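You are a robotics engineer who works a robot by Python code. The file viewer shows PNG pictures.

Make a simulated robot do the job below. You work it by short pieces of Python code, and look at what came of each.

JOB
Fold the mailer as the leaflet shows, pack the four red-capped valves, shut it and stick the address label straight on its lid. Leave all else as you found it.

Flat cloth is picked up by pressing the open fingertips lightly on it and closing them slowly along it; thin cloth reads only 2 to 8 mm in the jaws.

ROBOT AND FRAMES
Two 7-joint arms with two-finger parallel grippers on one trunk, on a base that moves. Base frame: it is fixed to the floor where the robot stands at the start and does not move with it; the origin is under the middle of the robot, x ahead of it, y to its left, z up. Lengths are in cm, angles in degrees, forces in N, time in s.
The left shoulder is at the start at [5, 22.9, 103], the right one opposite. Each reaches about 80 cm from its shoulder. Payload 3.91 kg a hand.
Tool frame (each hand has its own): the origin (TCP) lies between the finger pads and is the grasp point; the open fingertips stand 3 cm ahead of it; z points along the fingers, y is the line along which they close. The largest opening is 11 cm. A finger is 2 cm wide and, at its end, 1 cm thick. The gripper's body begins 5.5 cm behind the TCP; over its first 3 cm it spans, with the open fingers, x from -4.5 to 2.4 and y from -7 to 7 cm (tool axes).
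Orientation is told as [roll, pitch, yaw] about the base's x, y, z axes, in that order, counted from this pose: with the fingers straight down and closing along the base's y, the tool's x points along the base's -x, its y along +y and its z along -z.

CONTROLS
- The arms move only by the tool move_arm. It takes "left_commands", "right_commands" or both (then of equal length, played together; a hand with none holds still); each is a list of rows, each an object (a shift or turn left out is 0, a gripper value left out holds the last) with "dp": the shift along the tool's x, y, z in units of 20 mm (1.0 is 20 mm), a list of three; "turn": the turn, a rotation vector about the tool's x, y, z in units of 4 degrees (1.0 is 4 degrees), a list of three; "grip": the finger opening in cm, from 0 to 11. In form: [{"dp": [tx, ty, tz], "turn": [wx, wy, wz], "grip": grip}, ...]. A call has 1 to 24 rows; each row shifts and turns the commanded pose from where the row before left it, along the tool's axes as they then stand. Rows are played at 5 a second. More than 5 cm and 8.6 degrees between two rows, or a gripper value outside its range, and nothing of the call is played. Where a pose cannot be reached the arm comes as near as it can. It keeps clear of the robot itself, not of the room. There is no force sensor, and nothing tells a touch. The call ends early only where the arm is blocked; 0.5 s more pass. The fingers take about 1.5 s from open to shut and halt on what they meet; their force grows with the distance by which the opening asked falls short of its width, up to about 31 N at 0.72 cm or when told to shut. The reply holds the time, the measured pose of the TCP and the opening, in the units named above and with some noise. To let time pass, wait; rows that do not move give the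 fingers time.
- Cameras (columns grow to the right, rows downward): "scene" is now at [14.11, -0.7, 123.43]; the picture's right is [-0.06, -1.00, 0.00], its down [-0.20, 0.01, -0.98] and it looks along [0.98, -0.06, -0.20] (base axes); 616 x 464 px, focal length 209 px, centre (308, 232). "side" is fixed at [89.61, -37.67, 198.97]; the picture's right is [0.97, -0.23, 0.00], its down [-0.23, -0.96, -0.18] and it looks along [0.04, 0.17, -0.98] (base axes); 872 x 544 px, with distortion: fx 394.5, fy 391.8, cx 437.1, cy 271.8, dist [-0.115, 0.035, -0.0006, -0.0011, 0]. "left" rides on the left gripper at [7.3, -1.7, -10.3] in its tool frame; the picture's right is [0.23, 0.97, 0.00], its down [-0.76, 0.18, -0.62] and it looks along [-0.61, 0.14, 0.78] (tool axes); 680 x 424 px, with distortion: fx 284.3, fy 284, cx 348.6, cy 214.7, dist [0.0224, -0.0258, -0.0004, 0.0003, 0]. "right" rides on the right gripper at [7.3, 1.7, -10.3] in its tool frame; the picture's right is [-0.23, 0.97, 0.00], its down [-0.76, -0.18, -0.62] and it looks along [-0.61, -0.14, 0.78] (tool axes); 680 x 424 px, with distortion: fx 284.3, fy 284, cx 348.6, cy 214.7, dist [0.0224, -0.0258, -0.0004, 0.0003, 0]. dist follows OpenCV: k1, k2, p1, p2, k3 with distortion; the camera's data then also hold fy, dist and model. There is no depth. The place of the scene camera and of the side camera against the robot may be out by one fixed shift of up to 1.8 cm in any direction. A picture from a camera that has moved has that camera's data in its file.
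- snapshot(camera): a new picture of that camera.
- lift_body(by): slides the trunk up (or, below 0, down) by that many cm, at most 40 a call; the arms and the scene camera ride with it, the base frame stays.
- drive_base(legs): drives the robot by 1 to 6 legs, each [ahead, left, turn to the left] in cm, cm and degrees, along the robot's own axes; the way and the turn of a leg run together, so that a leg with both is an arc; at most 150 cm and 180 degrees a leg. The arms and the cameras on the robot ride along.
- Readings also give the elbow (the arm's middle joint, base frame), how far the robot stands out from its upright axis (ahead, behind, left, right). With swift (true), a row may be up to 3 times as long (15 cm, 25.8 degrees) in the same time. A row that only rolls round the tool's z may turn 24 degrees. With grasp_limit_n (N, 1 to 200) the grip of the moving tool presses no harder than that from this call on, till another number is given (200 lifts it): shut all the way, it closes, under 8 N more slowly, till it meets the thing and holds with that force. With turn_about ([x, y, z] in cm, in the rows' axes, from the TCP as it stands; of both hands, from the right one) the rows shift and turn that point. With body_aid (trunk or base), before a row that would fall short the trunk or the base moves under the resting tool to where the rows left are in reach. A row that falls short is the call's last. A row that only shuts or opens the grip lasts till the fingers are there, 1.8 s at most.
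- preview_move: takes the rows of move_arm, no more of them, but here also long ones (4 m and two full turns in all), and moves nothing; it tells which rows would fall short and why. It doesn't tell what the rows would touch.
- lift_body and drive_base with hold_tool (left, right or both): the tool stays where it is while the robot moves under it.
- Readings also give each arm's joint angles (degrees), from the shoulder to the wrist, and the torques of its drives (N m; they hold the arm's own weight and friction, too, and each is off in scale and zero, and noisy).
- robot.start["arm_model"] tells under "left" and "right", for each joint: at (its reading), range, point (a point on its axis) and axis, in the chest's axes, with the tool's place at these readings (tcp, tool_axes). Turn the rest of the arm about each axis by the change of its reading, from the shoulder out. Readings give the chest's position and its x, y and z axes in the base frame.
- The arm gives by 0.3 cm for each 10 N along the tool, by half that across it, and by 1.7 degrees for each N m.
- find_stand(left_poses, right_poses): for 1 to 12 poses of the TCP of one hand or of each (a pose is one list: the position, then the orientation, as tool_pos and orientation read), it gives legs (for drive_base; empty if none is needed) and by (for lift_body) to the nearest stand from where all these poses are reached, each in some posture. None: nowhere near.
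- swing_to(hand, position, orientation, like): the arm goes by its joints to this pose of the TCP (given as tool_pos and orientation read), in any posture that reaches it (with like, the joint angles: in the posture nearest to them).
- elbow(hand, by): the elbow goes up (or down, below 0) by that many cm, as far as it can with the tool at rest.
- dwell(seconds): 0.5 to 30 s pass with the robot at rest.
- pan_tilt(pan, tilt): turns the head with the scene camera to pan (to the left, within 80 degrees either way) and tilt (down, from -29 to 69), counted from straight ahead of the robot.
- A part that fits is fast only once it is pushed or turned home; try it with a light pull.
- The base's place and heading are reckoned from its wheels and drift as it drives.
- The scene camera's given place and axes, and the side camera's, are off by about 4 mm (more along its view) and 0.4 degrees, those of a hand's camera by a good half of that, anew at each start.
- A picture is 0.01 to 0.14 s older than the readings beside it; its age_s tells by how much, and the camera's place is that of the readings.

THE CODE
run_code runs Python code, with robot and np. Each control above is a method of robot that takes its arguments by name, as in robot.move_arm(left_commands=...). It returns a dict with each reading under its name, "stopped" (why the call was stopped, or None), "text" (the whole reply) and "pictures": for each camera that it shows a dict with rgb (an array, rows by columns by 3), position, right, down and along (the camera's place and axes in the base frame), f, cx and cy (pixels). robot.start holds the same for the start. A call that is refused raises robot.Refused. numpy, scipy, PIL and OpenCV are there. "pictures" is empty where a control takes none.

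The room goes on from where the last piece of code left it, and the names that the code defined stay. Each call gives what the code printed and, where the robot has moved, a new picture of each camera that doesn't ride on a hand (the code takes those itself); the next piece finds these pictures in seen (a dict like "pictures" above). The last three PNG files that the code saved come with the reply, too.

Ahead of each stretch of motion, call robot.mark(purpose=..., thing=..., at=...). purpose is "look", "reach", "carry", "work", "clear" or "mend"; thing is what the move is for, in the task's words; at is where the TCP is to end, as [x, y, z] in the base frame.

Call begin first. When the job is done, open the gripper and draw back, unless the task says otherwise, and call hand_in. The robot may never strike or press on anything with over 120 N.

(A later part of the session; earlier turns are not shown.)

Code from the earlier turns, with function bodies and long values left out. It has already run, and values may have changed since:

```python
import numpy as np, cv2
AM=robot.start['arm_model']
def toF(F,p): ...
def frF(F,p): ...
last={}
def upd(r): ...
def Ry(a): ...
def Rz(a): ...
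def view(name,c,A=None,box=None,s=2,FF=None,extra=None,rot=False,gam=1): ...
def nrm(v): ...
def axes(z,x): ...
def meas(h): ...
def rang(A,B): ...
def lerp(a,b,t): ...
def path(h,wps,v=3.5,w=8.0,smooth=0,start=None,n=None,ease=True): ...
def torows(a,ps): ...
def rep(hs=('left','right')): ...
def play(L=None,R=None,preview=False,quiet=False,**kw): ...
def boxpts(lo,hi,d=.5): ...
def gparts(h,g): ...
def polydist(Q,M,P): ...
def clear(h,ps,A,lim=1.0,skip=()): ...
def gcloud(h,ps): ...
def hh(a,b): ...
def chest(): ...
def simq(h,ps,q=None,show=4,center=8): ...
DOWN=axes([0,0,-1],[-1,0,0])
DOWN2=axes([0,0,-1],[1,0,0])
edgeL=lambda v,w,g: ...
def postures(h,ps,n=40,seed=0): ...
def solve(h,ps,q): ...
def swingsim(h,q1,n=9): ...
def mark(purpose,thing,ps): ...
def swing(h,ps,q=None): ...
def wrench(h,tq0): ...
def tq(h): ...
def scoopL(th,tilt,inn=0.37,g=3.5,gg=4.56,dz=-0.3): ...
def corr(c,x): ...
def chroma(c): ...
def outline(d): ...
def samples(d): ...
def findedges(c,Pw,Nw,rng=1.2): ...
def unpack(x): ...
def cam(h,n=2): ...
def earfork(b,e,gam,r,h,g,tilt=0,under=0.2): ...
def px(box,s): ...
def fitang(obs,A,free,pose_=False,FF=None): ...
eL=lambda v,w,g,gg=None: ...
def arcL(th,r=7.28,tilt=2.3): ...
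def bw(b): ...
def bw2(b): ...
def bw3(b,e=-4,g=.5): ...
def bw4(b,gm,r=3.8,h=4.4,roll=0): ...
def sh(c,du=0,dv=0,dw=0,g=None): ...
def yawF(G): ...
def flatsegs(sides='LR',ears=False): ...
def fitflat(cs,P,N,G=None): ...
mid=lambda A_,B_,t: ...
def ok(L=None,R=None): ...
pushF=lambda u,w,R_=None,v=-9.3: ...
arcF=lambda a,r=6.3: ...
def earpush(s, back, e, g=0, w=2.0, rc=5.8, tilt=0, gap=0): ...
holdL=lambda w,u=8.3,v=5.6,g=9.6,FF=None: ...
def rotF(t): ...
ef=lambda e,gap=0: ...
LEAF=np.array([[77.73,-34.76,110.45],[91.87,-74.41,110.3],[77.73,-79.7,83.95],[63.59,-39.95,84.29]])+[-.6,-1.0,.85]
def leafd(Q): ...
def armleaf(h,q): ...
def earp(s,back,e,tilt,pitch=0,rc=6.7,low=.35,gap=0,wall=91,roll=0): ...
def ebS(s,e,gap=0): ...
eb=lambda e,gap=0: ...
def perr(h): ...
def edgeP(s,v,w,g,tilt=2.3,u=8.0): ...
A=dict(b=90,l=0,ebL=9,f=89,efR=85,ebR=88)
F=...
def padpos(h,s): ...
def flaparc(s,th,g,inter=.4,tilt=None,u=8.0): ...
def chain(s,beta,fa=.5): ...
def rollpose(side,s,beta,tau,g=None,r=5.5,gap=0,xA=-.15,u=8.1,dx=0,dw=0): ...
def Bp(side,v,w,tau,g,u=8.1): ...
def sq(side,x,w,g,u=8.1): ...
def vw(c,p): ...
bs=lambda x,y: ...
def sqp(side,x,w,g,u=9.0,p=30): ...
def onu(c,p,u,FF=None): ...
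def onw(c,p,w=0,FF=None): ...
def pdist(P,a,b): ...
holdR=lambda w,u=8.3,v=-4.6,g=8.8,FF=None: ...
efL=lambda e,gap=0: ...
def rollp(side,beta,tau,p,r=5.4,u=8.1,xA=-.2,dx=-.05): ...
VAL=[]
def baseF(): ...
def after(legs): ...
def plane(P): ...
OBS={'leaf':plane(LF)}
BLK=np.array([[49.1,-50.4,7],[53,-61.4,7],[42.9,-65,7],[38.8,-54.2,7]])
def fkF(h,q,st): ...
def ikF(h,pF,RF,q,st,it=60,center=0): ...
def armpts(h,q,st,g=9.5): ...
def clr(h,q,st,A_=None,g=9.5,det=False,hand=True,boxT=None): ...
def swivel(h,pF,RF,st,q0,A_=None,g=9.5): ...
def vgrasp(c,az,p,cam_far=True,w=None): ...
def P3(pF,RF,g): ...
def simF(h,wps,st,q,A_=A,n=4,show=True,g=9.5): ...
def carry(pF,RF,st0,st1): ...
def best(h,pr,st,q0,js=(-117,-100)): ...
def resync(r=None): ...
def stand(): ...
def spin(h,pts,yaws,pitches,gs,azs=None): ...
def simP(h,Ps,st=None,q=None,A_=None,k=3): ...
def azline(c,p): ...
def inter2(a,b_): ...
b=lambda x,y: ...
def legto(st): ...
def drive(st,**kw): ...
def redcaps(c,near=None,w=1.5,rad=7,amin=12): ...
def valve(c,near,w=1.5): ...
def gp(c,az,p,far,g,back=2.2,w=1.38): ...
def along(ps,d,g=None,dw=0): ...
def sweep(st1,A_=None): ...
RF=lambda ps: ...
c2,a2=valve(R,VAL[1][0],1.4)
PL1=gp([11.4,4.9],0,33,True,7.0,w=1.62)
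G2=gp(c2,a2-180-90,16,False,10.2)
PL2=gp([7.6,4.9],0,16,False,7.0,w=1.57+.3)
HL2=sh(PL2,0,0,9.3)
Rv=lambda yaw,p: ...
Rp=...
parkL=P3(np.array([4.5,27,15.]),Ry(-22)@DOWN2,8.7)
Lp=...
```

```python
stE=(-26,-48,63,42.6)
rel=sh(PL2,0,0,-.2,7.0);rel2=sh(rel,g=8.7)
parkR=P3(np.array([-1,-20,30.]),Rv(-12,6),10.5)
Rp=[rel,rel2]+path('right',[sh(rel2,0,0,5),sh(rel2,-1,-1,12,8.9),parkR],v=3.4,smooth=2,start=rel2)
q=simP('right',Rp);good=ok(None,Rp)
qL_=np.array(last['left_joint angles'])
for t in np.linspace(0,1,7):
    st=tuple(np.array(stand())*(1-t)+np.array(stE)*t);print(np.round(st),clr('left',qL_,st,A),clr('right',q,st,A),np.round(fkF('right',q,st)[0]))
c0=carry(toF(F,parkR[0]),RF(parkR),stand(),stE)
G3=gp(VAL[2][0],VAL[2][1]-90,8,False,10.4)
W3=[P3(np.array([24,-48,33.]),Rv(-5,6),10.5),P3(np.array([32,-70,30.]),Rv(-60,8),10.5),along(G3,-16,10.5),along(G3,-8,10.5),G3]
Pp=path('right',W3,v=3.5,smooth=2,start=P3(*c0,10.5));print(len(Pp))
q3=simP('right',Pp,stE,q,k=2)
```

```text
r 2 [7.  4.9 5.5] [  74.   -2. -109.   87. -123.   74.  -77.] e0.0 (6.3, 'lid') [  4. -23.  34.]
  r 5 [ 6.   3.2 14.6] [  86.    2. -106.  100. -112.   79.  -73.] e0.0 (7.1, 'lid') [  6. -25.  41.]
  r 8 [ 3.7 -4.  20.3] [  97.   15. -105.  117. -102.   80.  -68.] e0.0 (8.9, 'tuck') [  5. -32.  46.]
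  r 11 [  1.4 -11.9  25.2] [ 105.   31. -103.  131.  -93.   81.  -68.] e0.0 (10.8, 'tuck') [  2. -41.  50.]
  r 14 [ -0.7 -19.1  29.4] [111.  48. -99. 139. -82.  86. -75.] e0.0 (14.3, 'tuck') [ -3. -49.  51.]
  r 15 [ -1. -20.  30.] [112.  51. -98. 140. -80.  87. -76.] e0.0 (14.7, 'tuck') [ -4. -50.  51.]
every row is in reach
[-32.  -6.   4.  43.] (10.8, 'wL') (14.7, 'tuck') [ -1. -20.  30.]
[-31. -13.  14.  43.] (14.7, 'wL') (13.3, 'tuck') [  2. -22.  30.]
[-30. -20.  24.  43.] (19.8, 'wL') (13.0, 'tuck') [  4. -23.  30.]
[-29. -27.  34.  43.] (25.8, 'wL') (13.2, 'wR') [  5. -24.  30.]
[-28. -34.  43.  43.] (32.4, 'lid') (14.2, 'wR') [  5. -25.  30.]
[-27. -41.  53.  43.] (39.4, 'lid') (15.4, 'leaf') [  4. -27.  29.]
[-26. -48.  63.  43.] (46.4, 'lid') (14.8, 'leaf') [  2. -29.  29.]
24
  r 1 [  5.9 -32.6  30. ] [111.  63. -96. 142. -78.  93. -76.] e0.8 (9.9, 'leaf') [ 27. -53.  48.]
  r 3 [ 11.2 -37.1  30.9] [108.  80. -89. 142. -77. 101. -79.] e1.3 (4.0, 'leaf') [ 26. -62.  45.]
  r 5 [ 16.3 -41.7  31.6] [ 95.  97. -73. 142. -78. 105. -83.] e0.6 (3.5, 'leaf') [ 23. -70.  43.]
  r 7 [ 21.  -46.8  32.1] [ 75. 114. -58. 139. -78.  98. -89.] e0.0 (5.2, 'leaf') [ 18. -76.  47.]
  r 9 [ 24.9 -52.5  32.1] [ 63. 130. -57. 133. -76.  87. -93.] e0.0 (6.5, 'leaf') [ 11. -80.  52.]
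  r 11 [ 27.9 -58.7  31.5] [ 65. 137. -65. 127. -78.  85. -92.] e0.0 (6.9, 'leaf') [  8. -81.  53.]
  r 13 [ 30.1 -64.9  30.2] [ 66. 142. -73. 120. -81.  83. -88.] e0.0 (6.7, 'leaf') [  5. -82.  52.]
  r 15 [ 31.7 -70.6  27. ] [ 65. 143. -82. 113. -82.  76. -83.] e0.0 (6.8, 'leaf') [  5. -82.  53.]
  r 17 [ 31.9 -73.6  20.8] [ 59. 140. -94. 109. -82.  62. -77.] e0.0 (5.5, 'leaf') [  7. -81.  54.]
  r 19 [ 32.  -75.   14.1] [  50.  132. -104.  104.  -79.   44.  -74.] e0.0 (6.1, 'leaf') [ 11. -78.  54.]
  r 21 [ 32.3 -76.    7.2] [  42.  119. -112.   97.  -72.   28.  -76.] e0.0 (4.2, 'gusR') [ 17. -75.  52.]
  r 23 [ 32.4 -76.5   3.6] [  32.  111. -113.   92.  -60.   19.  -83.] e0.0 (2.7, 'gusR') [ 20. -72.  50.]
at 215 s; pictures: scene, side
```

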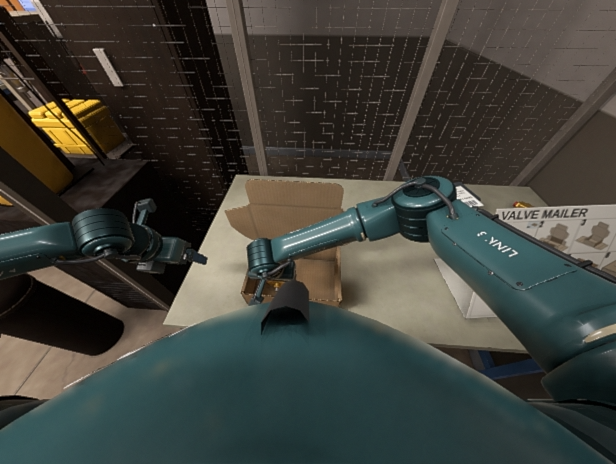

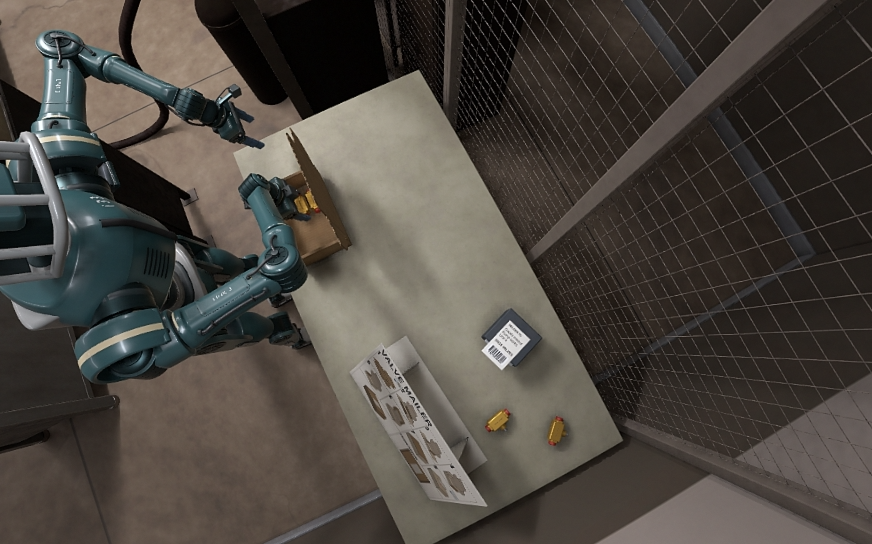

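```python
def simS(h,Ps,st,q,A_=None):
    worst=(99,'');em=0;mg=99;rg=AM[h]['rg'];q=np.array(q,float)
    for p in Ps:
        q,e=ikF(h,toF(F,p[0]),F[1].T@p[1],q,st,30,8);em=max(em,e);worst=min(worst,clr(h,q,st,A_ or A,p[2]));m=np.minimum(q-rg[:,0],rg[:,1]-q);mg=min(mg,(m.min(),int(m.argmin())+1)) if mg!=99 else (m.min(),int(m.argmin())+1)
    return q,'e%.1f clr %s margin %.0f(j%d) end %s'%(em,worst,mg[0],mg[1],np.round(q).astype(int))
def trips(c3=VAL[2][0],a3=VAL[2][1],c4=VAL[3][0],a4=VAL[3][1],p4=32):
    G3=gp(c3,a3-90,8,False,10.2);G4=gp(c4,a4-90,p4,False,10.2)
    PL3=gp([5.6,-4.9],0,8,False,7.0,w=1.62);PL4=gp([11.4,-4.9],0,23,False,7.0,w=1.85)
    w_=lambda p,y,pp_,g:P3(np.array(p,float),Rv(y,pp_),g)
    out3=[w_([20,-30,20],-5,6,10.5),w_([33,-42,19],-40,6,10.5),w_([34,-66,18],-68,8,10.5),along(G3,-8,10.5),G3]
    back3=[along(G3,-5,7),w_([34,-68,18],-68,8,7),w_([33,-42,19],-40,6,7),w_([19,-30,19],-10,6,7),w_([6,-21,17],0,8,7),sh(PL3,0,-1,11),sh(PL3,0,0,5),PL3]
    out4=[sh(PL3,0,0,5,8.7),sh(PL3,0,-1,12,8.9),w_([7,-22,18],0,8,10),w_([20,-30,20],-8,8,10.5),w_([35,-44,20],-28,12,10.5),w_([41,-72,17],-42,25,10.5),along(G4,-6,10.5,2),G4]
    back4=[along(G4,-2,7,4),w_([41,-74,17],-42,25,7),w_([35,-44,20],-28,12,7),w_([19,-30,19],-8,12,7),w_([8,-21,17],0,18,7),sh(PL4,-1,-1,11),sh(PL4,0,0,5),PL4]
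    return out3,back3,out4,back4
parkR=P3(np.array([3,-14,20.]),Rv(-25,8),10.5)
Rp=[rel,rel2]+path('right',[sh(rel2,0,0,5),sh(rel2,-1,-1,12,8.9),parkR],v=3.4,smooth=2,start=rel2)
q0_,t_=simS('right',Rp,stand(),last['right_joint angles']);print(t_)
for stE in [(-26,-48,63,42.6),(-27,-48,55,42.6),(-29,-48,65,42.6),(-27,-44,60,42.6),(-29,-52,70,42.6)]:
    print(stE,[clr('right',q0_,tuple(np.array(stand())*(1-t)+np.array(stE)*t),A) for t in (.3,.6,1)])
    cur=P3(*carry(toF(F,parkR[0]),RF(parkR),stand(),stE),10.5);q=q0_
    for wp in trips():
        Pp=path('right',wp,v=3.5,smooth=2,start=cur);q,t_=simS('right',Pp,stE,q);print('  ',len(Pp),t_);cur=Pp[-1]
```

```text
e0.0 clr (6.3, 'lid') margin 16(j4) end [  96   34 -106  128 -100   82  -56]
(-26, -48, 63, 42.6) [(7.2, 'tuck'), (9.0, 'tuck'), (12.8, 'leaf')]
   25 e0.0 clr (2.7, 'gusR') margin 14(j4) end [  27  110 -110   92  -55   17  -86]
   31 e17.1 clr (0.0, 'wR') margin 2(j1) end [-64 145  34 107 -82  29 -59]
   34 e16.0 clr (0.0, 'wR') margin 2(j1) end [ -3  96 -95  65 -79   2 -83]
   34 e17.0 clr (0.0, 'lid') margin 2(j1) end [-64 145  34 105 -93  35 -54]
(-27, -48, 55, 42.6) [(8.1, 'tuck'), (9.0, 'wR'), (12.8, 'leaf')]
   24 e0.0 clr (2.7, 'gusR') margin 16(j4) end [ 24 106 -93  91 -74  28 -71]
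   31 e0.0 clr (3.5, 'wR') margin 18(j6) end [  72    1 -101   53 -105   73  -68]
   34 e0.0 clr (2.3, 'wR') margin 25(j2) end [  9  95 -83  64 -97  18 -82]
   34 e21.0 clr (0.3, 'wR') margin 2(j1) end [ -64  145   37  112 -114   34  -40]
(-29, -48, 65, 42.6) [(7.9, 'tuck'), (10.6, 'tuck'), (13.6, 'leaf')]
   26 e0.0 clr (2.7, 'gusR') margin 13(j4) end [  34  109 -115   84  -45   22  -96]
   31 e15.1 clr (1.0, 'wR') margin 2(j1) end [-64 145  32 104 -80  29 -61]
   34 e14.0 clr (1.4, 'wR') margin 2(j1) end [  21   92 -121   54  -10    8 -150]
   34 e15.2 clr (0.0, 'wR') margin 2(j1) end [-64 145  31 102 -92  35 -55]
(-27, -44, 60, 42.6) [(7.2, 'tuck'), (8.6, 'tuck'), (13.2, 'leaf')]
   26 e0.0 clr (2.7, 'gusR') margin 12(j4) end [  32  109 -112   85  -48   21  -97]
   31 e16.0 clr (0.2, 'wR') margin 2(j1) end [-64 145  34 110 -84  30 -59]
   34 e14.9 clr (0.5, 'wR') margin 2(j1) end [  20   92 -115   55  -25    7 -142]
   34 e16.0 clr (0.0, 'wR') margin 2(j1) end [-64 145  34 108 -97  36 -52]
(-29, -52, 70, 42.6) [(8.1, 'tuck'), (11.7, 'tuck'), (13.7, 'leaf')]
   27 e0.0 clr (2.7, 'gusR') margin 13(j4) end [  34  111 -119   88  -44   19  -93]
   31 e14.7 clr (1.7, 'wR') margin 2(j1) end [-64 145  30 101 -80  30 -57]
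   34 e13.5 clr (2.2, 'wR') margin 2(j1) end [  43   95 -143   59  -27    5 -131]
   34 e14.8 clr (0.0, 'wR') margin 2(j1) end [-64 145  29  99 -92  35 -53]
at 215 s; pictures: none, as the robot has not moved
```

```python
def elbowscan(h,ps,st,A_=None,show=True):
    Rc=Rz(st[2]);c=np.array([st[0]-.3,st[1],st[3]]);Sh=Rc@AM[h]['P'][1]+c
    q,e=ikF(h,toF(F,ps[0]),F[1].T@ps[1],[60,70,-100,80,-80,40,-80],st,100);P=fkF(h,q,st)[2];Wr=P[5];E0=P[3]
    ax=nrm(Wr-Sh);out=[]
    r0=E0-Sh-ax*((E0-Sh)@ax);rad=np.linalg.norm(r0);C=E0-r0;side=nrm(np.cross(ax,[0,0,1]))*(1 if h=='right' else -1);upv=nrm(np.cross(side,ax))*(1 if h=='right' else -1)
    for a in (-20,0,15,30,45,60,80):
        E=C+rad*(np.cos(np.radians(a))*side+np.sin(np.radians(a))*upv)
        Q=np.r_[np.linspace(Sh,E,9),np.linspace(E,Wr,12)];r=np.r_[np.full(8,5.5),6.5,6.5,np.linspace(5,4,10),5]
        out.append((a,int(E[2]),round(float(min((polydist(Q,*OBS['leaf'])-r).min(),(Q[:,1]+102-r).min())),1)))
    if show: print('e%.1f'%e,out)
for stE in [(-26,-48,63,42.6),(-27,-48,55,42.6),(-26,-46,58,42.6)]:
    print(stE);o3,b3,o4,b4=trips()
    for ps in [o3[1],o3[2],o3[4],o4[5],o4[7]]: elbowscan('right',ps,stE)
for h in('left','right'):
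    st=stand();Sh=Rz(st[2])@AM[h]['P'][1]+[st[0]-.3,st[1],st[3]];P=fkF(h,np.array(last[h+'_joint angles']),st)[2];ax=nrm(P[5]-Sh);r0=P[3]-Sh-ax*((P[3]-Sh)@ax);side=nrm(np.cross(ax,[0,0,1]))*(1 if h=='right' else -1)
    print(h,'swivel now',np.degrees(np.arccos(nrm(r0)@side))*np.sign(r0[2]))
```

```text
(-26, -48, 63, 42.6)
e0.0 [(-20, 31, 0.1), (0, 40, 8.3), (15, 46, 14.0), (30, 52, 15.0), (45, 56, 15.0), (60, 60, 15.0), (80, 63, 15.0)]
e0.0 [(-20, 31, 3.2), (0, 39, 7.9), (15, 45, 10.8), (30, 51, 12.8), (45, 56, 13.1), (60, 59, 13.1), (80, 62, 13.1)]
e0.0 [(-20, 25, -4.0), (0, 32, -3.2), (15, 36, -1.3), (30, 41, 0.7), (45, 45, 2.5), (60, 48, 4.2), (80, 50, 5.7)]
e0.0 [(-20, 30, 1.7), (0, 38, 6.0), (15, 43, 9.0), (30, 49, 11.3), (45, 53, 12.8), (60, 57, 13.1), (80, 59, 13.1)]
e0.0 [(-20, 26, -4.6), (0, 30, -3.9), (15, 34, -1.7), (30, 37, 0.6), (45, 40, 2.7), (60, 42, 4.6), (80, 43, 6.6)]
(-27, -48, 55, 42.6)
e0.0 [(-20, 32, 0.4), (0, 40, 8.2), (15, 46, 13.9), (30, 51, 15.0), (45, 56, 15.0), (60, 59, 15.0), (80, 62, 15.0)]
e0.0 [(-20, 31, 3.2), (0, 39, 7.9), (15, 45, 10.9), (30, 51, 12.8), (45, 55, 13.1), (60, 59, 13.1), (80, 62, 13.1)]
e0.0 [(-20, 25, -4.1), (0, 32, -3.3), (15, 36, -1.3), (30, 41, 0.8), (45, 45, 2.6), (60, 47, 4.2), (80, 50, 5.5)]
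e0.0 [(-20, 30, 1.7), (0, 38, 6.1), (15, 43, 9.1), (30, 49, 11.3), (45, 53, 12.8), (60, 56, 13.1), (80, 59, 13.1)]
e0.0 [(-20, 26, -4.6), (0, 30, -3.8), (15, 34, -1.8), (30, 37, 0.5), (45, 39, 2.5), (60, 42, 4.3), (80, 43, 6.2)]
(-26, -46, 58, 42.6)
e0.0 [(-20, 32, 0.0), (0, 40, 8.1), (15, 46, 14.0), (30, 51, 15.0), (45, 56, 15.0), (60, 60, 15.0), (80, 63, 15.0)]
e0.0 [(-20, 31, 3.3), (0, 39, 7.9), (15, 45, 10.8), (30, 51, 12.7), (45, 56, 13.1), (60, 59, 13.1), (80, 62, 13.1)]
e0.0 [(-20, 25, -4.0), (0, 32, -3.2), (15, 36, -1.4), (30, 41, 0.6), (45, 45, 2.4), (60, 47, 4.1), (80, 50, 5.6)]
e0.0 [(-20, 30, 1.8), (0, 38, 6.0), (15, 43, 8.9), (30, 49, 11.2), (45, 53, 12.7), (60, 57, 13.1), (80, 59, 13.1)]
e0.0 [(-20, 26, -4.6), (0, 30, -3.9), (15, 34, -1.8), (30, 37, 0.5), (45, 39, 2.5), (60, 41, 4.3), (80, 43, 6.3)]
left swivel now 5.392771254185196
right swivel now 7.771106889384159
at 215 s; pictures: none, as the robot has not moved
```

```python
stE=(-27,-48,55,42.6)
parkR=P3(np.array([2,-13,22.]),Rv(-35,8),10.5)
Rp=[rel,rel2]+path('right',[sh(rel2,0,0,5),sh(rel2,-1,-1,12,8.9),parkR],v=3.4,smooth=2,start=rel2)
mark('clear','middle valve',parkR);play(None,Rp)
cs=sweep(stE);print(cs)
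if min(cs)[0]>4:
    robot.mark(purpose='reach',thing='valve behind the leaflet',at=[float(x) for x in frF(F,carry(toF(F,parkR[0]),np.eye(3),stand(),stE)[0])])
    drive(stE);rep()
    R=cam('right',3);S=cam('scene',4)
    view('a.png',R,A,None,1.6);view('b.png',S,A,None,2.2,extra=[np.array(LEAF)])
```

```text
t 219.5 rows 13 chest z 128.58
left tip [ 5.79 27.1  12.66] err [0.17 0.11 0.44] rot [-0.19  0.   -0.16] gap 8.7 /8.70 q [  64.   80.  -85.  130. -125.   64.   54.] tq [ 6.71  2.74  5.67  0.63  0.03 -0.05  0.08]
right tip [  2.39 -13.26  19.08] err [ 0.05 -0.02  0.05] rot [ 0.08 -0.06 -0.07] gap 10.54 /10.50 q [ 93.  32. -98. 129. -98.  89. -44.] tq [10.68 -0.06  4.6  -0.45 -0.09  0.02 -0.01]
[(9.5, 'tuck'), (8.8, 'tuck'), (9.0, 'tuck'), (10.0, 'wR'), (11.6, 'wR'), (12.1, 'leaf'), (11.9, 'leaf')]
STOPPED stopped in leg 1: the robot was blocked (the scanner: something stands in the base's way); the commanded pose is now the measured one
leg [-17.4 -40.2  51. ] now [-28.2 -46.4  51.3  43.3] t 227.8
t: 227.8
left_tool_pos: [24.17, 0.94, 100.69]
left_orientation: [0.3, 22.0, -120.4]
left_finger_gap: 8.7
left_joint angles: [64.2, 79.5, -85.0, 130.5, -125.1, 63.7, 54.6]
left_joint torques: [7.08, 2.67, 6.04, 0.23, 0.02, -0.03, 0.06]
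left_elbow: [-7.63, -12.65, 125.56]
right_tool_pos: [57.4, -21.54, 107.3]
right_orientation: [0.1, -8.2, 24.7]
right_finger_gap: 10.54
right_joint angles: [93.0, 31.8, -98.1, 128.7, -97.9, 89.0, -43.9]
right_joint torques: [11.01, 0.15, 4.64, -0.28, -0.05, 0.1, 0.04]
right_elbow: [82.53, -34.71, 129.79]
trunk travel left (down, up): [-50.5, -0.2]
robot x, y, heading: [34.39, -46.81, 63.6]
stands out: [43.4, 29.5, 59.3, 43.6]
chest position: [34.42, -46.85, 128.56]
chest axes: [[0.4456, 0.8952, 0.0], [-0.8952, 0.4456, 0.0], [0.0, 0.0, 1.0]]
head pan, tilt: [0.1, 50.0]
stopped in leg 1: the robot was blocked (the scanner: something stands in the base's way); the commanded pose is now the measured one
left tip [-27.25   3.27  12.63] err [0. 0. 0.] rot [0. 0. 0.] gap 8.7 /8.70 q [  64.   80.  -85.  130. -125.   64.   55.] tq [ 7.08  2.67  6.04  0.23  0.02 -0.03  0.06]
right tip [  0.08 -26.48  19.05] err [0. 0. 0.] rot [0. 0. 0.] gap 10.54 /10.50 q [ 93.  32. -98. 129. -98.  89. -44.] tq [11.01  0.15  4.64 -0.28 -0.05  0.1   0.04]
at 228 s; pictures: scene, side, a.png, b.png
```

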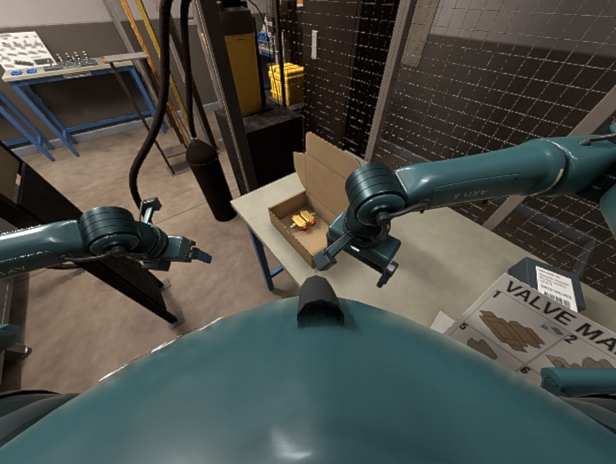

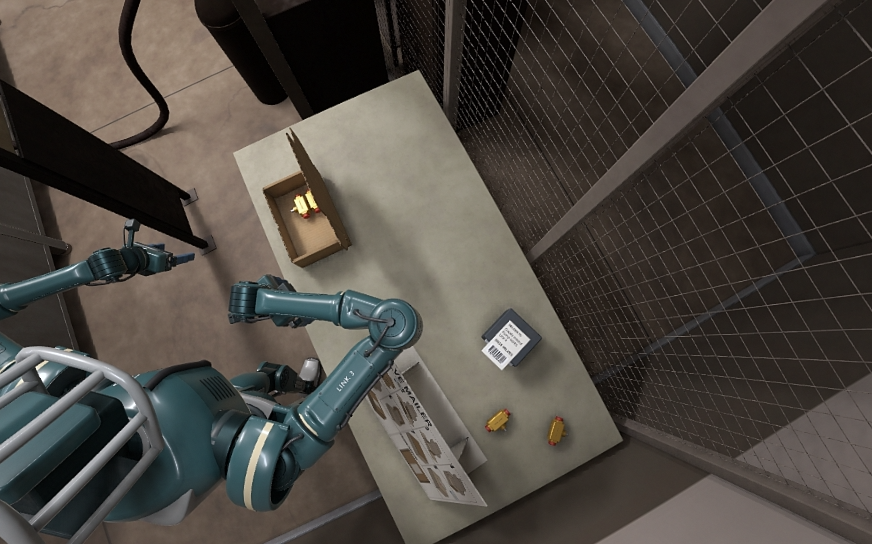

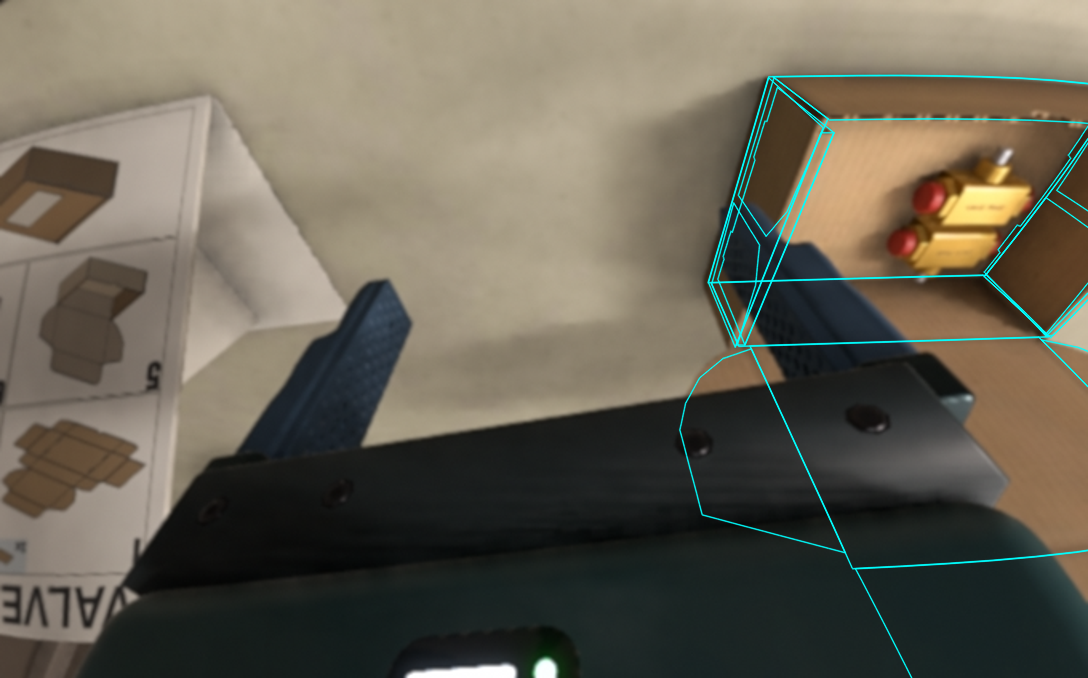

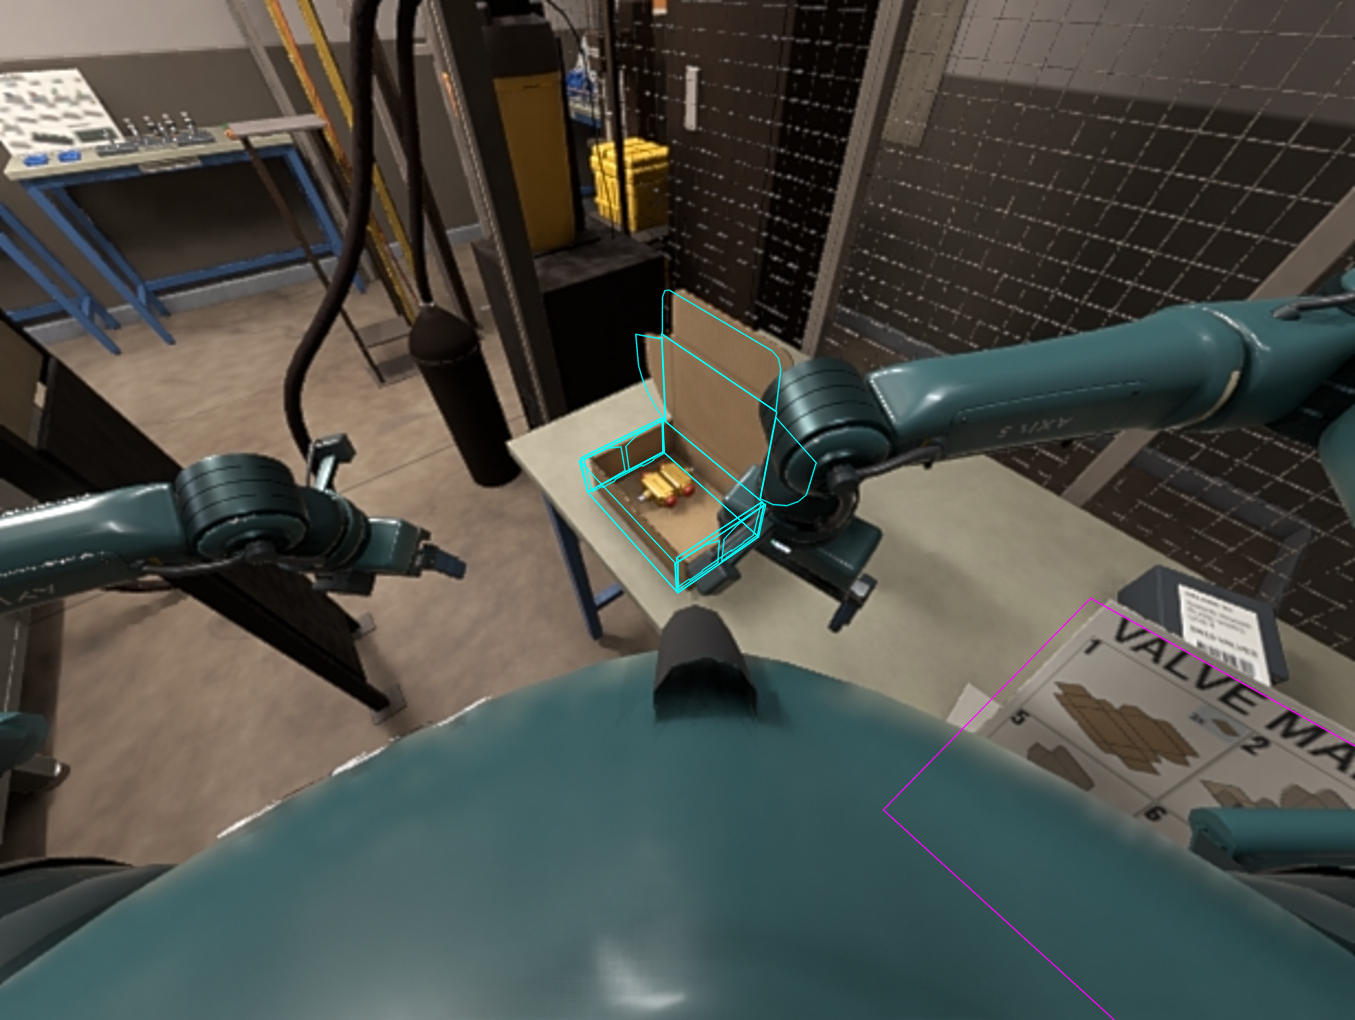

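```python
w_=lambda p,y,pp_,g:P3(np.array(p,float),Rv(y,pp_),g)
G3=gp(VAL[2][0],VAL[2][1]-90,6,False,10.2)
H3=along(G3,-9,10.5);H3=sh(H3,.5,0,0)
Pp=path('right',[w_([19,-30.5,23],-12,6,10.5),w_([33,-41,22],-42,6,10.5),w_([35,-66,20],-68,6,10.5),H3],v=3.5,smooth=2)
print(len(Pp));q=simP('right',Pp,k=2);simP('right',path('right',[G3],v=2,start=H3),q=q,k=2);good=ok(None,Pp)
for ps in (Pp[-6],Pp[-3],H3,G3): elbowscan('right',ps,stand())
```

```text
23
  r 1 [  4.8 -27.6  22.3] [  98.   41. -103.  128.  -96.   85.  -48.] e0.0 (11.0, 'wR') [ 23. -50.  46.]
  r 3 [ 11.4 -29.   22.6] [  98.   52. -102.  123.  -95.   86.  -54.] e0.0 (5.7, 'wR') [ 23. -55.  46.]
  r 5 [ 17.8 -31.1  22.8] [  96.   60. -100.  118.  -95.   87.  -59.] e0.0 (7.3, 'leaf') [ 23. -60.  45.]
  r 7 [ 23.8 -34.2  22.6] [ 93.  67. -97. 112. -96.  88. -62.] e0.0 (6.5, 'leaf') [ 23. -63.  44.]
  r 9 [ 28.9 -38.5  22.2] [ 90.  74. -94. 106. -96.  89. -63.] e0.0 (7.9, 'leaf') [ 22. -67.  43.]
  r 11 [ 32.2 -44.3  21.8] [ 85.  82. -90. 104. -97.  89. -63.] e0.0 (9.6, 'leaf') [ 20. -71.  43.]
  r 13 [ 33.8 -50.8  21.2] [ 78.  91. -84. 104. -97.  87. -64.] e0.0 (10.0, 'leaf') [ 18. -75.  43.]
  r 15 [ 34.3 -57.5  20.6] [ 68. 100. -79. 103. -94.  82. -65.] e0.0 (9.5, 'leaf') [ 15. -79.  45.]
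  r 17 [ 34.5 -64.1  19.3] [ 58. 108. -77. 101. -89.  73. -68.] e0.0 (8.8, 'leaf') [ 12. -81.  48.]
  r 19 [ 34.  -70.3  16.7] [ 50. 113. -81.  98. -84.  61. -72.] e0.0 (7.9, 'leaf') [ 10. -81.  50.]
  r 21 [ 32.9 -74.7  13.2] [ 43. 114. -87.  94. -78.  50. -76.] e0.0 (7.1, 'leaf') [ 11. -81.  51.]
  r 22 [ 32.7 -75.6  12.5] [ 40. 114. -88.  93. -76.  47. -77.] e0.0 (6.8, 'gusR') [ 11. -80.  52.]
  r 1 [ 32.6 -75.9  10. ] [ 34. 111. -87.  91. -74.  42. -77.] e0.0 (5.7, 'gusR') [ 12. -79.  51.]
  r 3 [ 32.5 -76.2   6.8] [ 27. 107. -87.  88. -71.  36. -78.] e0.0 (4.2, 'gusR') [ 14. -78.  50.]
  r 5 [ 32.4 -76.5   4.1] [ 21. 103. -85.  85. -68.  32. -80.] e0.0 (3.0, 'gusR') [ 15. -77.  48.]
  r 6 [ 32.4 -76.5   3.6] [ 19. 102. -84.  84. -67.  31. -80.] e0.0 (2.7, 'gusR') [ 16. -77.  48.]
every row is in reach
e0.0 [(-20, 33, 4.4), (0, 40, 9.2), (15, 46, 12.1), (30, 51, 14.1), (45, 56, 14.6), (60, 59, 14.6), (80, 62, 14.6)]
e0.0 [(-20, 31, 2.1), (0, 38, 5.4), (15, 43, 7.6), (30, 48, 9.3), (45, 52, 10.4), (60, 56, 10.4), (80, 58, 10.4)]
e0.0 [(-20, 30, 0.7), (0, 37, 3.5), (15, 42, 5.5), (30, 47, 7.1), (45, 51, 8.3), (60, 54, 8.6), (80, 56, 8.6)]
e0.0 [(-20, 26, -3.9), (0, 32, -3.1), (15, 37, -1.2), (30, 41, 0.6), (45, 44, 2.3), (60, 47, 3.8), (80, 49, 5.2)]
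at 228 s; pictures: scene, side
```

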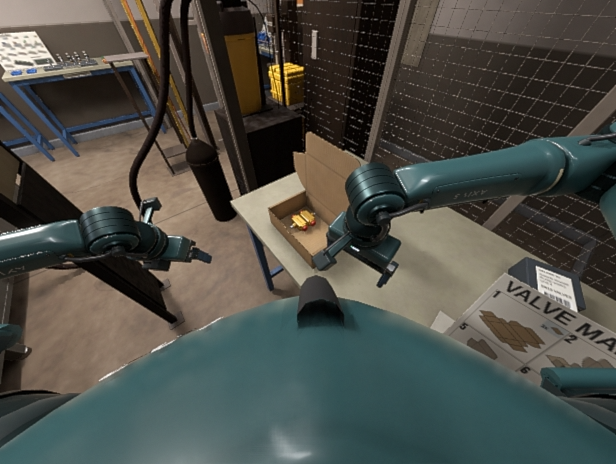

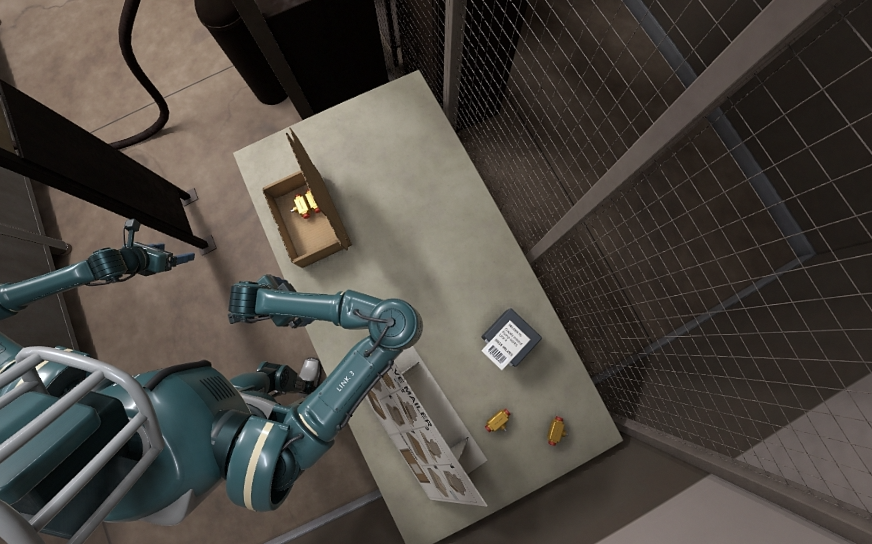

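```python
mark('reach','valve behind the leaflet',H3);play(None,Pp)
def now(h='right'): print('elbow',toF(F,np.array(last[h+'_elbow'])),clr(h,np.array(last[h+'_joint angles']),stand(),A,det=True))
now()
R=cam('right',4);c3,a3=valve(R,VAL[2][0],1.4);D=cam('side',2)
view('a.png',R,None,None,2,gam=.8,extra=[np.array(LEAF),frF(F,BLK),frF(F,OBS['gusR'][1]),frF(F,OBS['gusL'][1])]);
```

```text
t 233.4 rows 23 chest z 127.9
left tip [-27.25   3.27  12.63] err [0. 0. 0.] rot [0. 0. 0.] gap 8.7 /8.70 q [  66.   80.  -85.  131. -124.   64.   54.] tq [ 7.22  2.58  5.99  0.44  0.06 -0.16 -0.01]
right tip [ 32.7  -75.91   9.54] err [-0.07  0.01  0.  ] rot [-0.02  0.1   0.02] gap 10.54 /10.50 q [  93.  119. -111.   94.  -99.   73.  -76.] tq [-1.36 -0.19  5.3  -0.27 -0.01  0.06  0.03]
elbow [  5.93 -84.9   40.97] {'leaf': 5.1, 'gusR': 6.6}
[([35.35, -76.72, 1.4], 294), ([28.32, -78.34, 1.4], 209)]
centre [ 31.83 -77.53   1.4 ] caps apart 7.21 axis 13.0
at 233 s; pictures: scene, side, a.png
```

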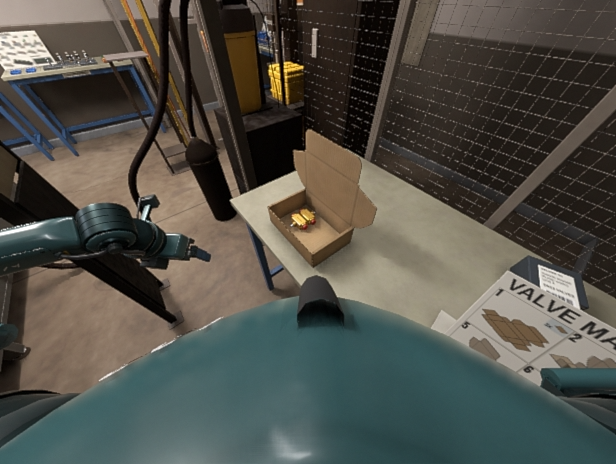

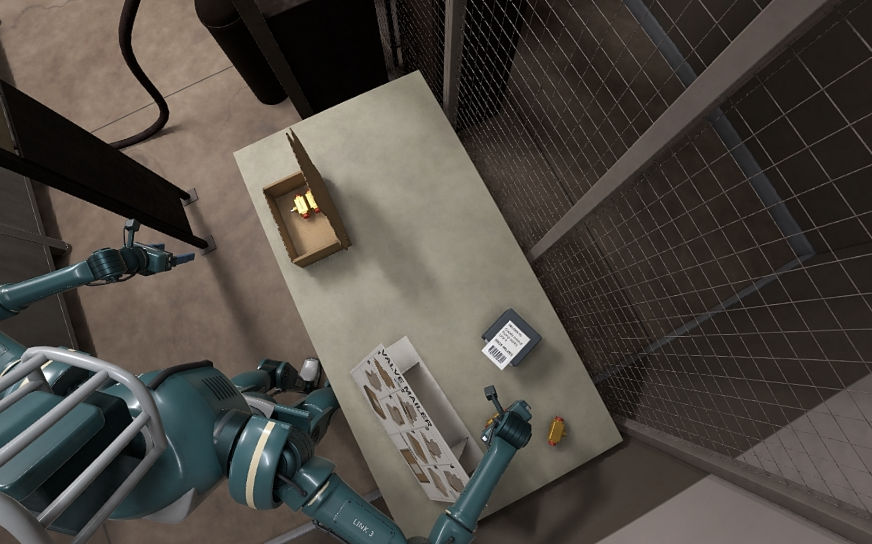

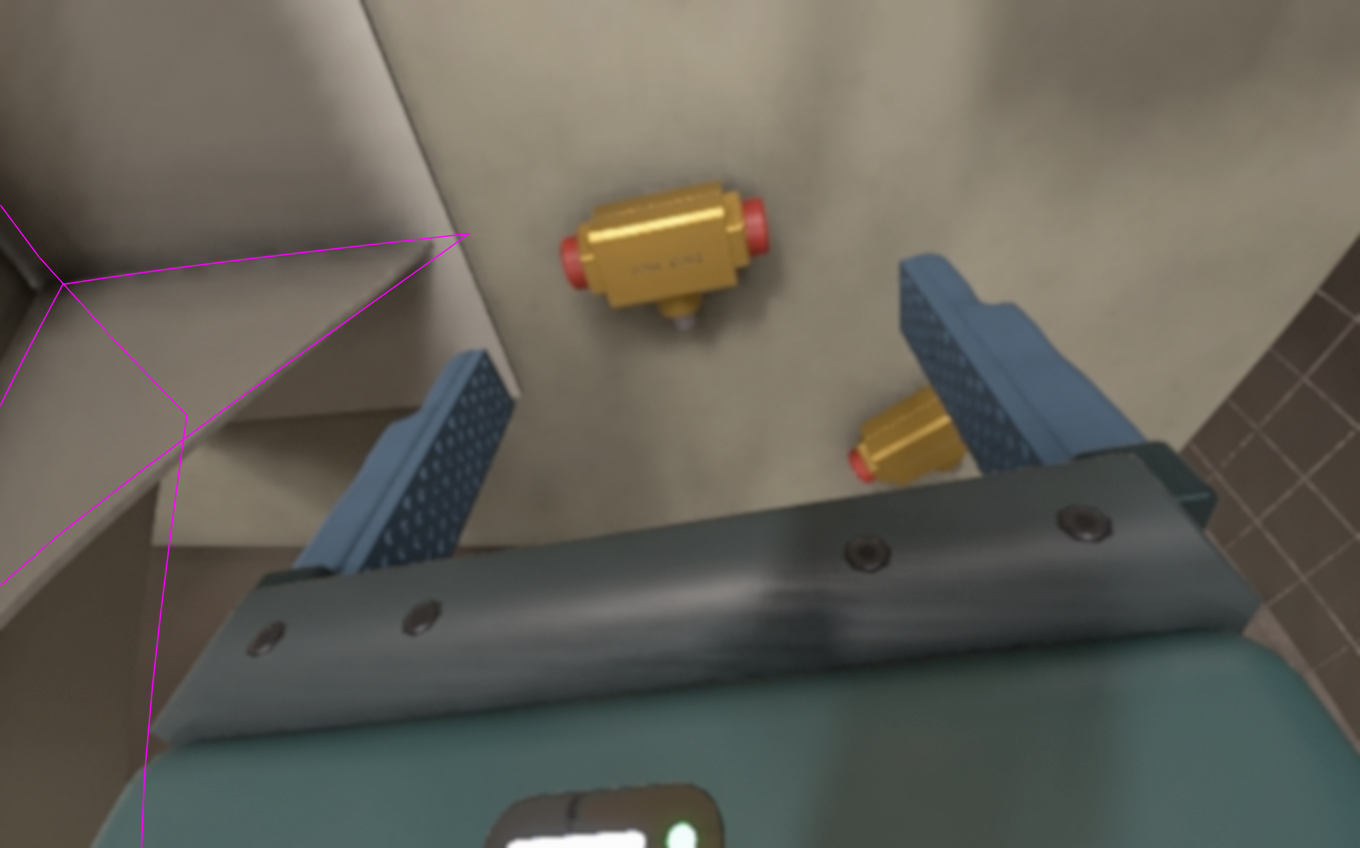

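```python
dshift=c3-VAL[2][0];dshift[2]=0
for k in OBS: M_,P_=OBS[k];OBS[k]=plane(P_+dshift)
OBSshift=dshift.copy()
G3=gp(c3,a3-90,6,False,10.0,w=1.4)
mark('reach','valve behind the leaflet',G3)
r=robot.elbow(hand='right',by=13);upd(r);rep(['right']);now()
play(None,path('right',[along(G3,-4,10.2)],v=2.5,ease=False),quiet=True);rep(['right']);now()
```

```text
right tip [ 32.72 -75.9    9.51] err [-0.04  0.02 -0.03] rot [-0.02  0.1   0.02] gap 10.54 /10.50 q [ 22. 116. -78.  94. -66.  41. -80.] tq [ 1.44 12.95  2.39 -2.64 -0.01  0.15  0.  ]
elbow [ 12.65 -78.09  53.83] {'leaf': 7.5, 'gusR': 7.3}
right tip [ 31.71 -77.21   4.81] err [-0.04 -0.01  0.23] rot [0.05 0.22 0.22] gap 10.14 /10.20 q [ 22. 110. -84.  91. -66.  34. -80.] tq [ 0.5  13.25  2.27 -2.25 -0.09  0.09  0.08]
elbow [ 14.01 -77.84  51.11] {'leaf': 5.9, 'gusR': 4.2}
at 237 s; pictures: scene, side
```

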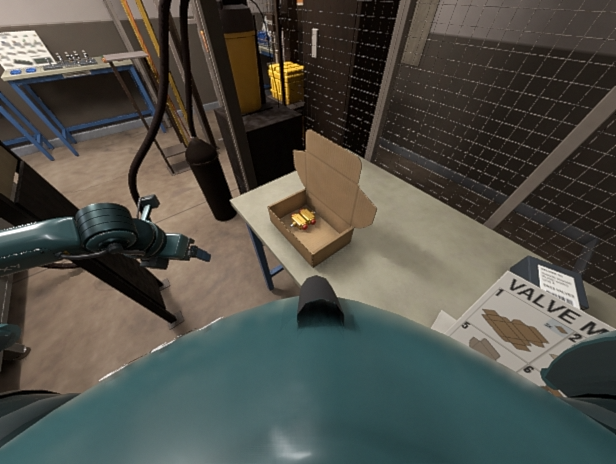

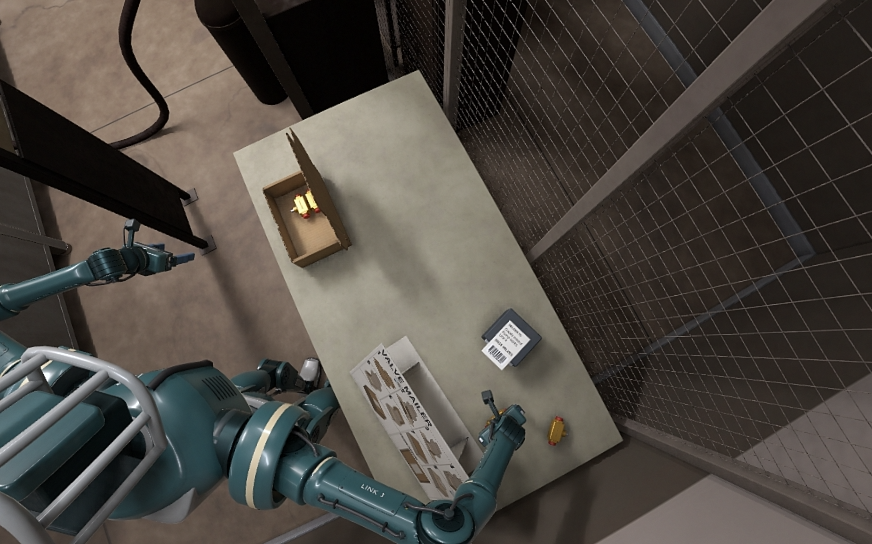

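```python
Pp=path('right',[G3],v=2.2,ease=False)
play(None,Pp+[sh(G3,g=7.0)],quiet=True);rep(['right']);now()
R=cam('right',2);view('a.png',R,None,None,1.5,gam=.8)
PL3=gp([5.5,-5.0],0,6,False,7.0,w=1.6)
back3=[along(G3,-6,7),w_([34.5,-67,19],-68,6,7),w_([33,-41.5,22],-42,6,7),w_([19,-31,22],-12,6,7),w_([5.5,-22,19],0,6,7),sh(PL3,0,-.5,10.5)]
Pp=path('right',back3,v=3.5,smooth=2);print(len(Pp));good=ok(None,Pp);q=simP('right',Pp)
```

```text
right tip [ 31.88 -77.79   0.64] err [ 0.05 -0.18  0.03] rot [0.13 0.34 0.21] gap 7.83 /7.00 q [ 21. 104. -87.  86. -66.  31. -81.] tq [ 1.55 12.8   1.78 -2.41  0.02  0.13  0.04]
elbow [ 15.23 -77.56  47.83] {'leaf': 4.1, 'gusR': 2.6}
29
every row is in reach
  r 2 [ 32.3 -74.5  11.5] [ 18. 115. -76.  95. -67.  38. -78.] e0.0 (8.5, 'leaf') [ 13. -77.  54.]
  r 5 [ 33.9 -66.7  17.6] [ 18. 118. -59. 101. -72.  51. -73.] e0.0 (9.0, 'disp') [ 13. -77.  55.]
  r 8 [ 33.9 -57.   20.2] [ 12. 111. -37. 104. -81.  65. -66.] e0.0 (10.6, 'leaf') [ 15. -76.  53.]
  r 11 [ 32.7 -47.   21.3] [-23. 106.   8. 105. -85.  73. -63.] e0.0 (10.8, 'leaf') [ 19. -71.  50.]
  r 14 [ 28.2 -38.1  22. ] [-39. 124.  18. 107. -76.  62. -65.] e0.0 (8.6, 'leaf') [ 20. -63.  55.]
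  r 17 [ 20.2 -32.   21.7] [-47. 134.  30. 115. -78.  60. -62.] e0.0 (8.7, 'leaf') [ 20. -57.  56.]
  r 20 [ 11.9 -26.3  20.4] [-58. 145.  44. 117. -81.  60. -54.] e0.0 (4.3, 'wR') [ 20. -49.  55.]
  r 23 [  6.1 -18.6  18. ] [-64. 145.  52. 116. -86.  55. -54.] e5.7 (6.8, 'wR') [ 20. -48.  53.]
  r 26 [ 5.3 -8.9 15.3] [-64. 145.  50. 112. -86.  43. -58.] e13.3 (5.1, 'tuck') [ 21. -48.  53.]
  r 28 [ 5.3 -5.5 14.3] [-64. 145.  50. 114. -95.  39. -50.] e16.2 (5.0, 'tuck') [ 21. -48.  53.]
at 238 s; pictures: scene, side, a.png
```

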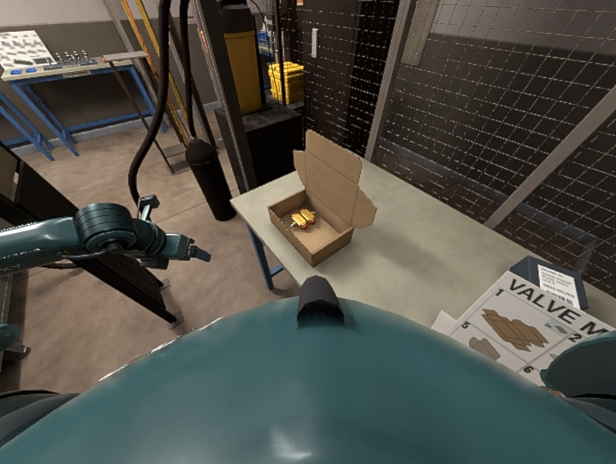

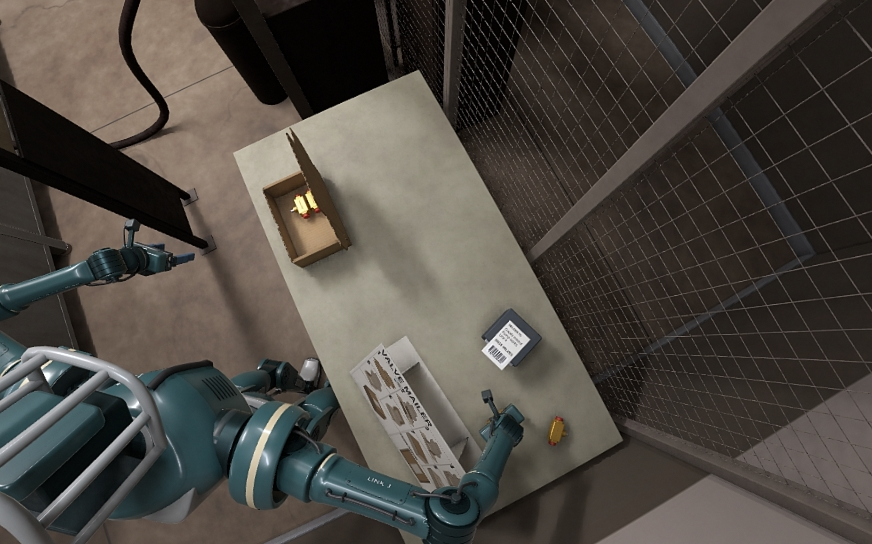

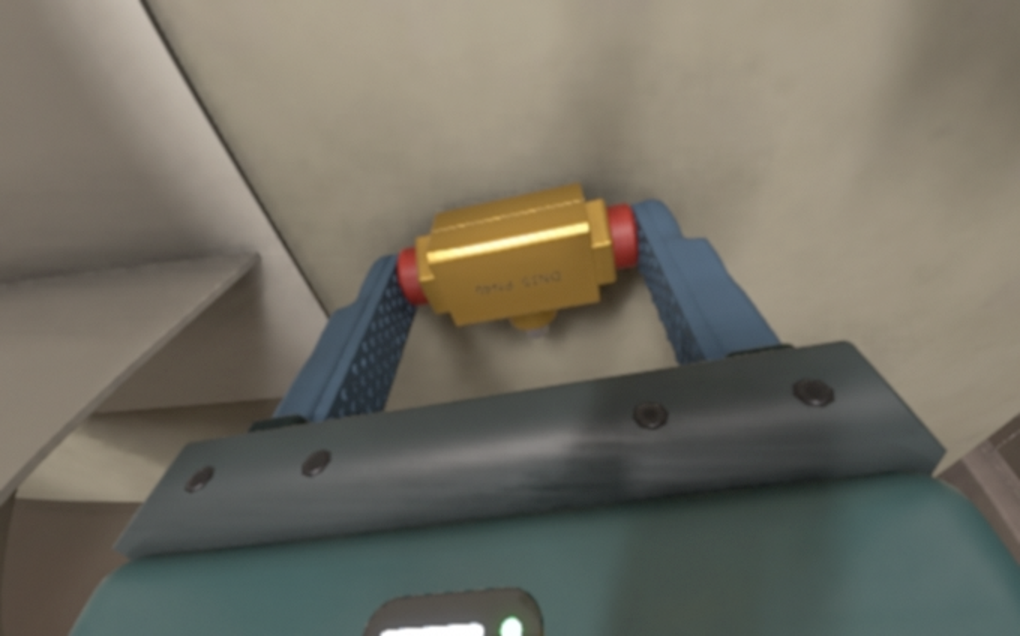

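```python
Pp=path('right',[along(G3,-6,7),w_([33.5,-73,17],-72,6,7)],v=3.2,smooth=1)
mark('carry','valve from behind the leaflet',PL3);play(None,Pp,quiet=True);rep(['right']);now()
ez=toF(F,np.array(last['right_elbow']))[2]
r=robot.elbow(hand='right',by=float(43.5-ez));upd(r);rep(['right']);now()
back3=[w_([35,-64,21],-66,6,7),w_([33,-41.5,22],-42,6,7),w_([19,-31,22],-12,6,7),w_([5.5,-22,19],0,6,7),sh(PL3,0,-.5,10.5)]
Pp=path('right',back3,v=3.5,smooth=2);print(len(Pp));good=ok(None,Pp);q=simP('right',Pp)
```

```text
right tip [ 33.53 -73.41  14.16] err [-0.04 -0.11  0.14] rot [-0.03  0.41 -0.12] gap 7.81 /7.00 q [ 22. 121. -71.  98. -66.  48. -81.] tq [ 2.49 13.89  4.3  -3.76  0.01  0.13 -0.01]
elbow [ 11.52 -77.42  55.51] {'leaf': 7.5}
right tip [ 33.55 -73.43  14.14] err [-0.03 -0.13  0.12] rot [-0.03  0.41 -0.12] gap 7.81 /7.00 q [ 80. 117. -97.  98. -93.  75. -76.] tq [-0.22  2.25  6.82 -1.05 -0.03 -0.01  0.04]
elbow [  7.24 -84.18  44.3 ] {'leaf': 7.5}
25
every row is in reach
  r 2 [ 34.6 -64.9  20.1] [ 61. 110. -77. 101. -89.  76. -70.] e0.0 (10.3, 'leaf') [ 11. -81.  47.]
  r 5 [ 34.2 -54.7  21.4] [ 52.  98. -60. 104. -93.  84. -65.] e0.0 (11.2, 'leaf') [ 16. -77.  45.]
  r 8 [ 32.3 -44.6  21.8] [  57.   81.  -57.  104. -100.   94.  -64.] e0.0 (7.7, 'leaf') [ 20. -71.  40.]
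  r 11 [ 26.2 -36.4  22. ] [  74.   71.  -74.  110. -100.   95.  -63.] e0.0 (8.0, 'leaf') [ 22. -65.  40.]
  r 14 [ 17.9 -30.4  21.5] [ 87.  59. -90. 116. -98.  91. -59.] e0.0 (7.7, 'wR') [ 23. -59.  41.]
  r 17 [  9.7 -24.4  19.8] [ 92.  42. -99. 115. -97.  86. -51.] e0.0 (5.0, 'wR') [ 23. -50.  43.]
  r 20 [  5.6 -15.6  17.2] [  91.   23. -102.   98.  -96.   81.  -53.] e0.0 (6.9, 'wR') [ 19. -41.  42.]
  r 23 [ 5.3 -6.7 14.6] [  86.    8. -102.   71.  -95.   80.  -64.] e0.0 (6.8, 'lid') [ 14. -34.  40.]
  r 24 [ 5.3 -5.5 14.3] [  85.    6. -101.   66.  -95.   80.  -66.] e0.0 (6.8, 'lid') [ 13. -33.  40.]
at 242 s; pictures: scene, side
```

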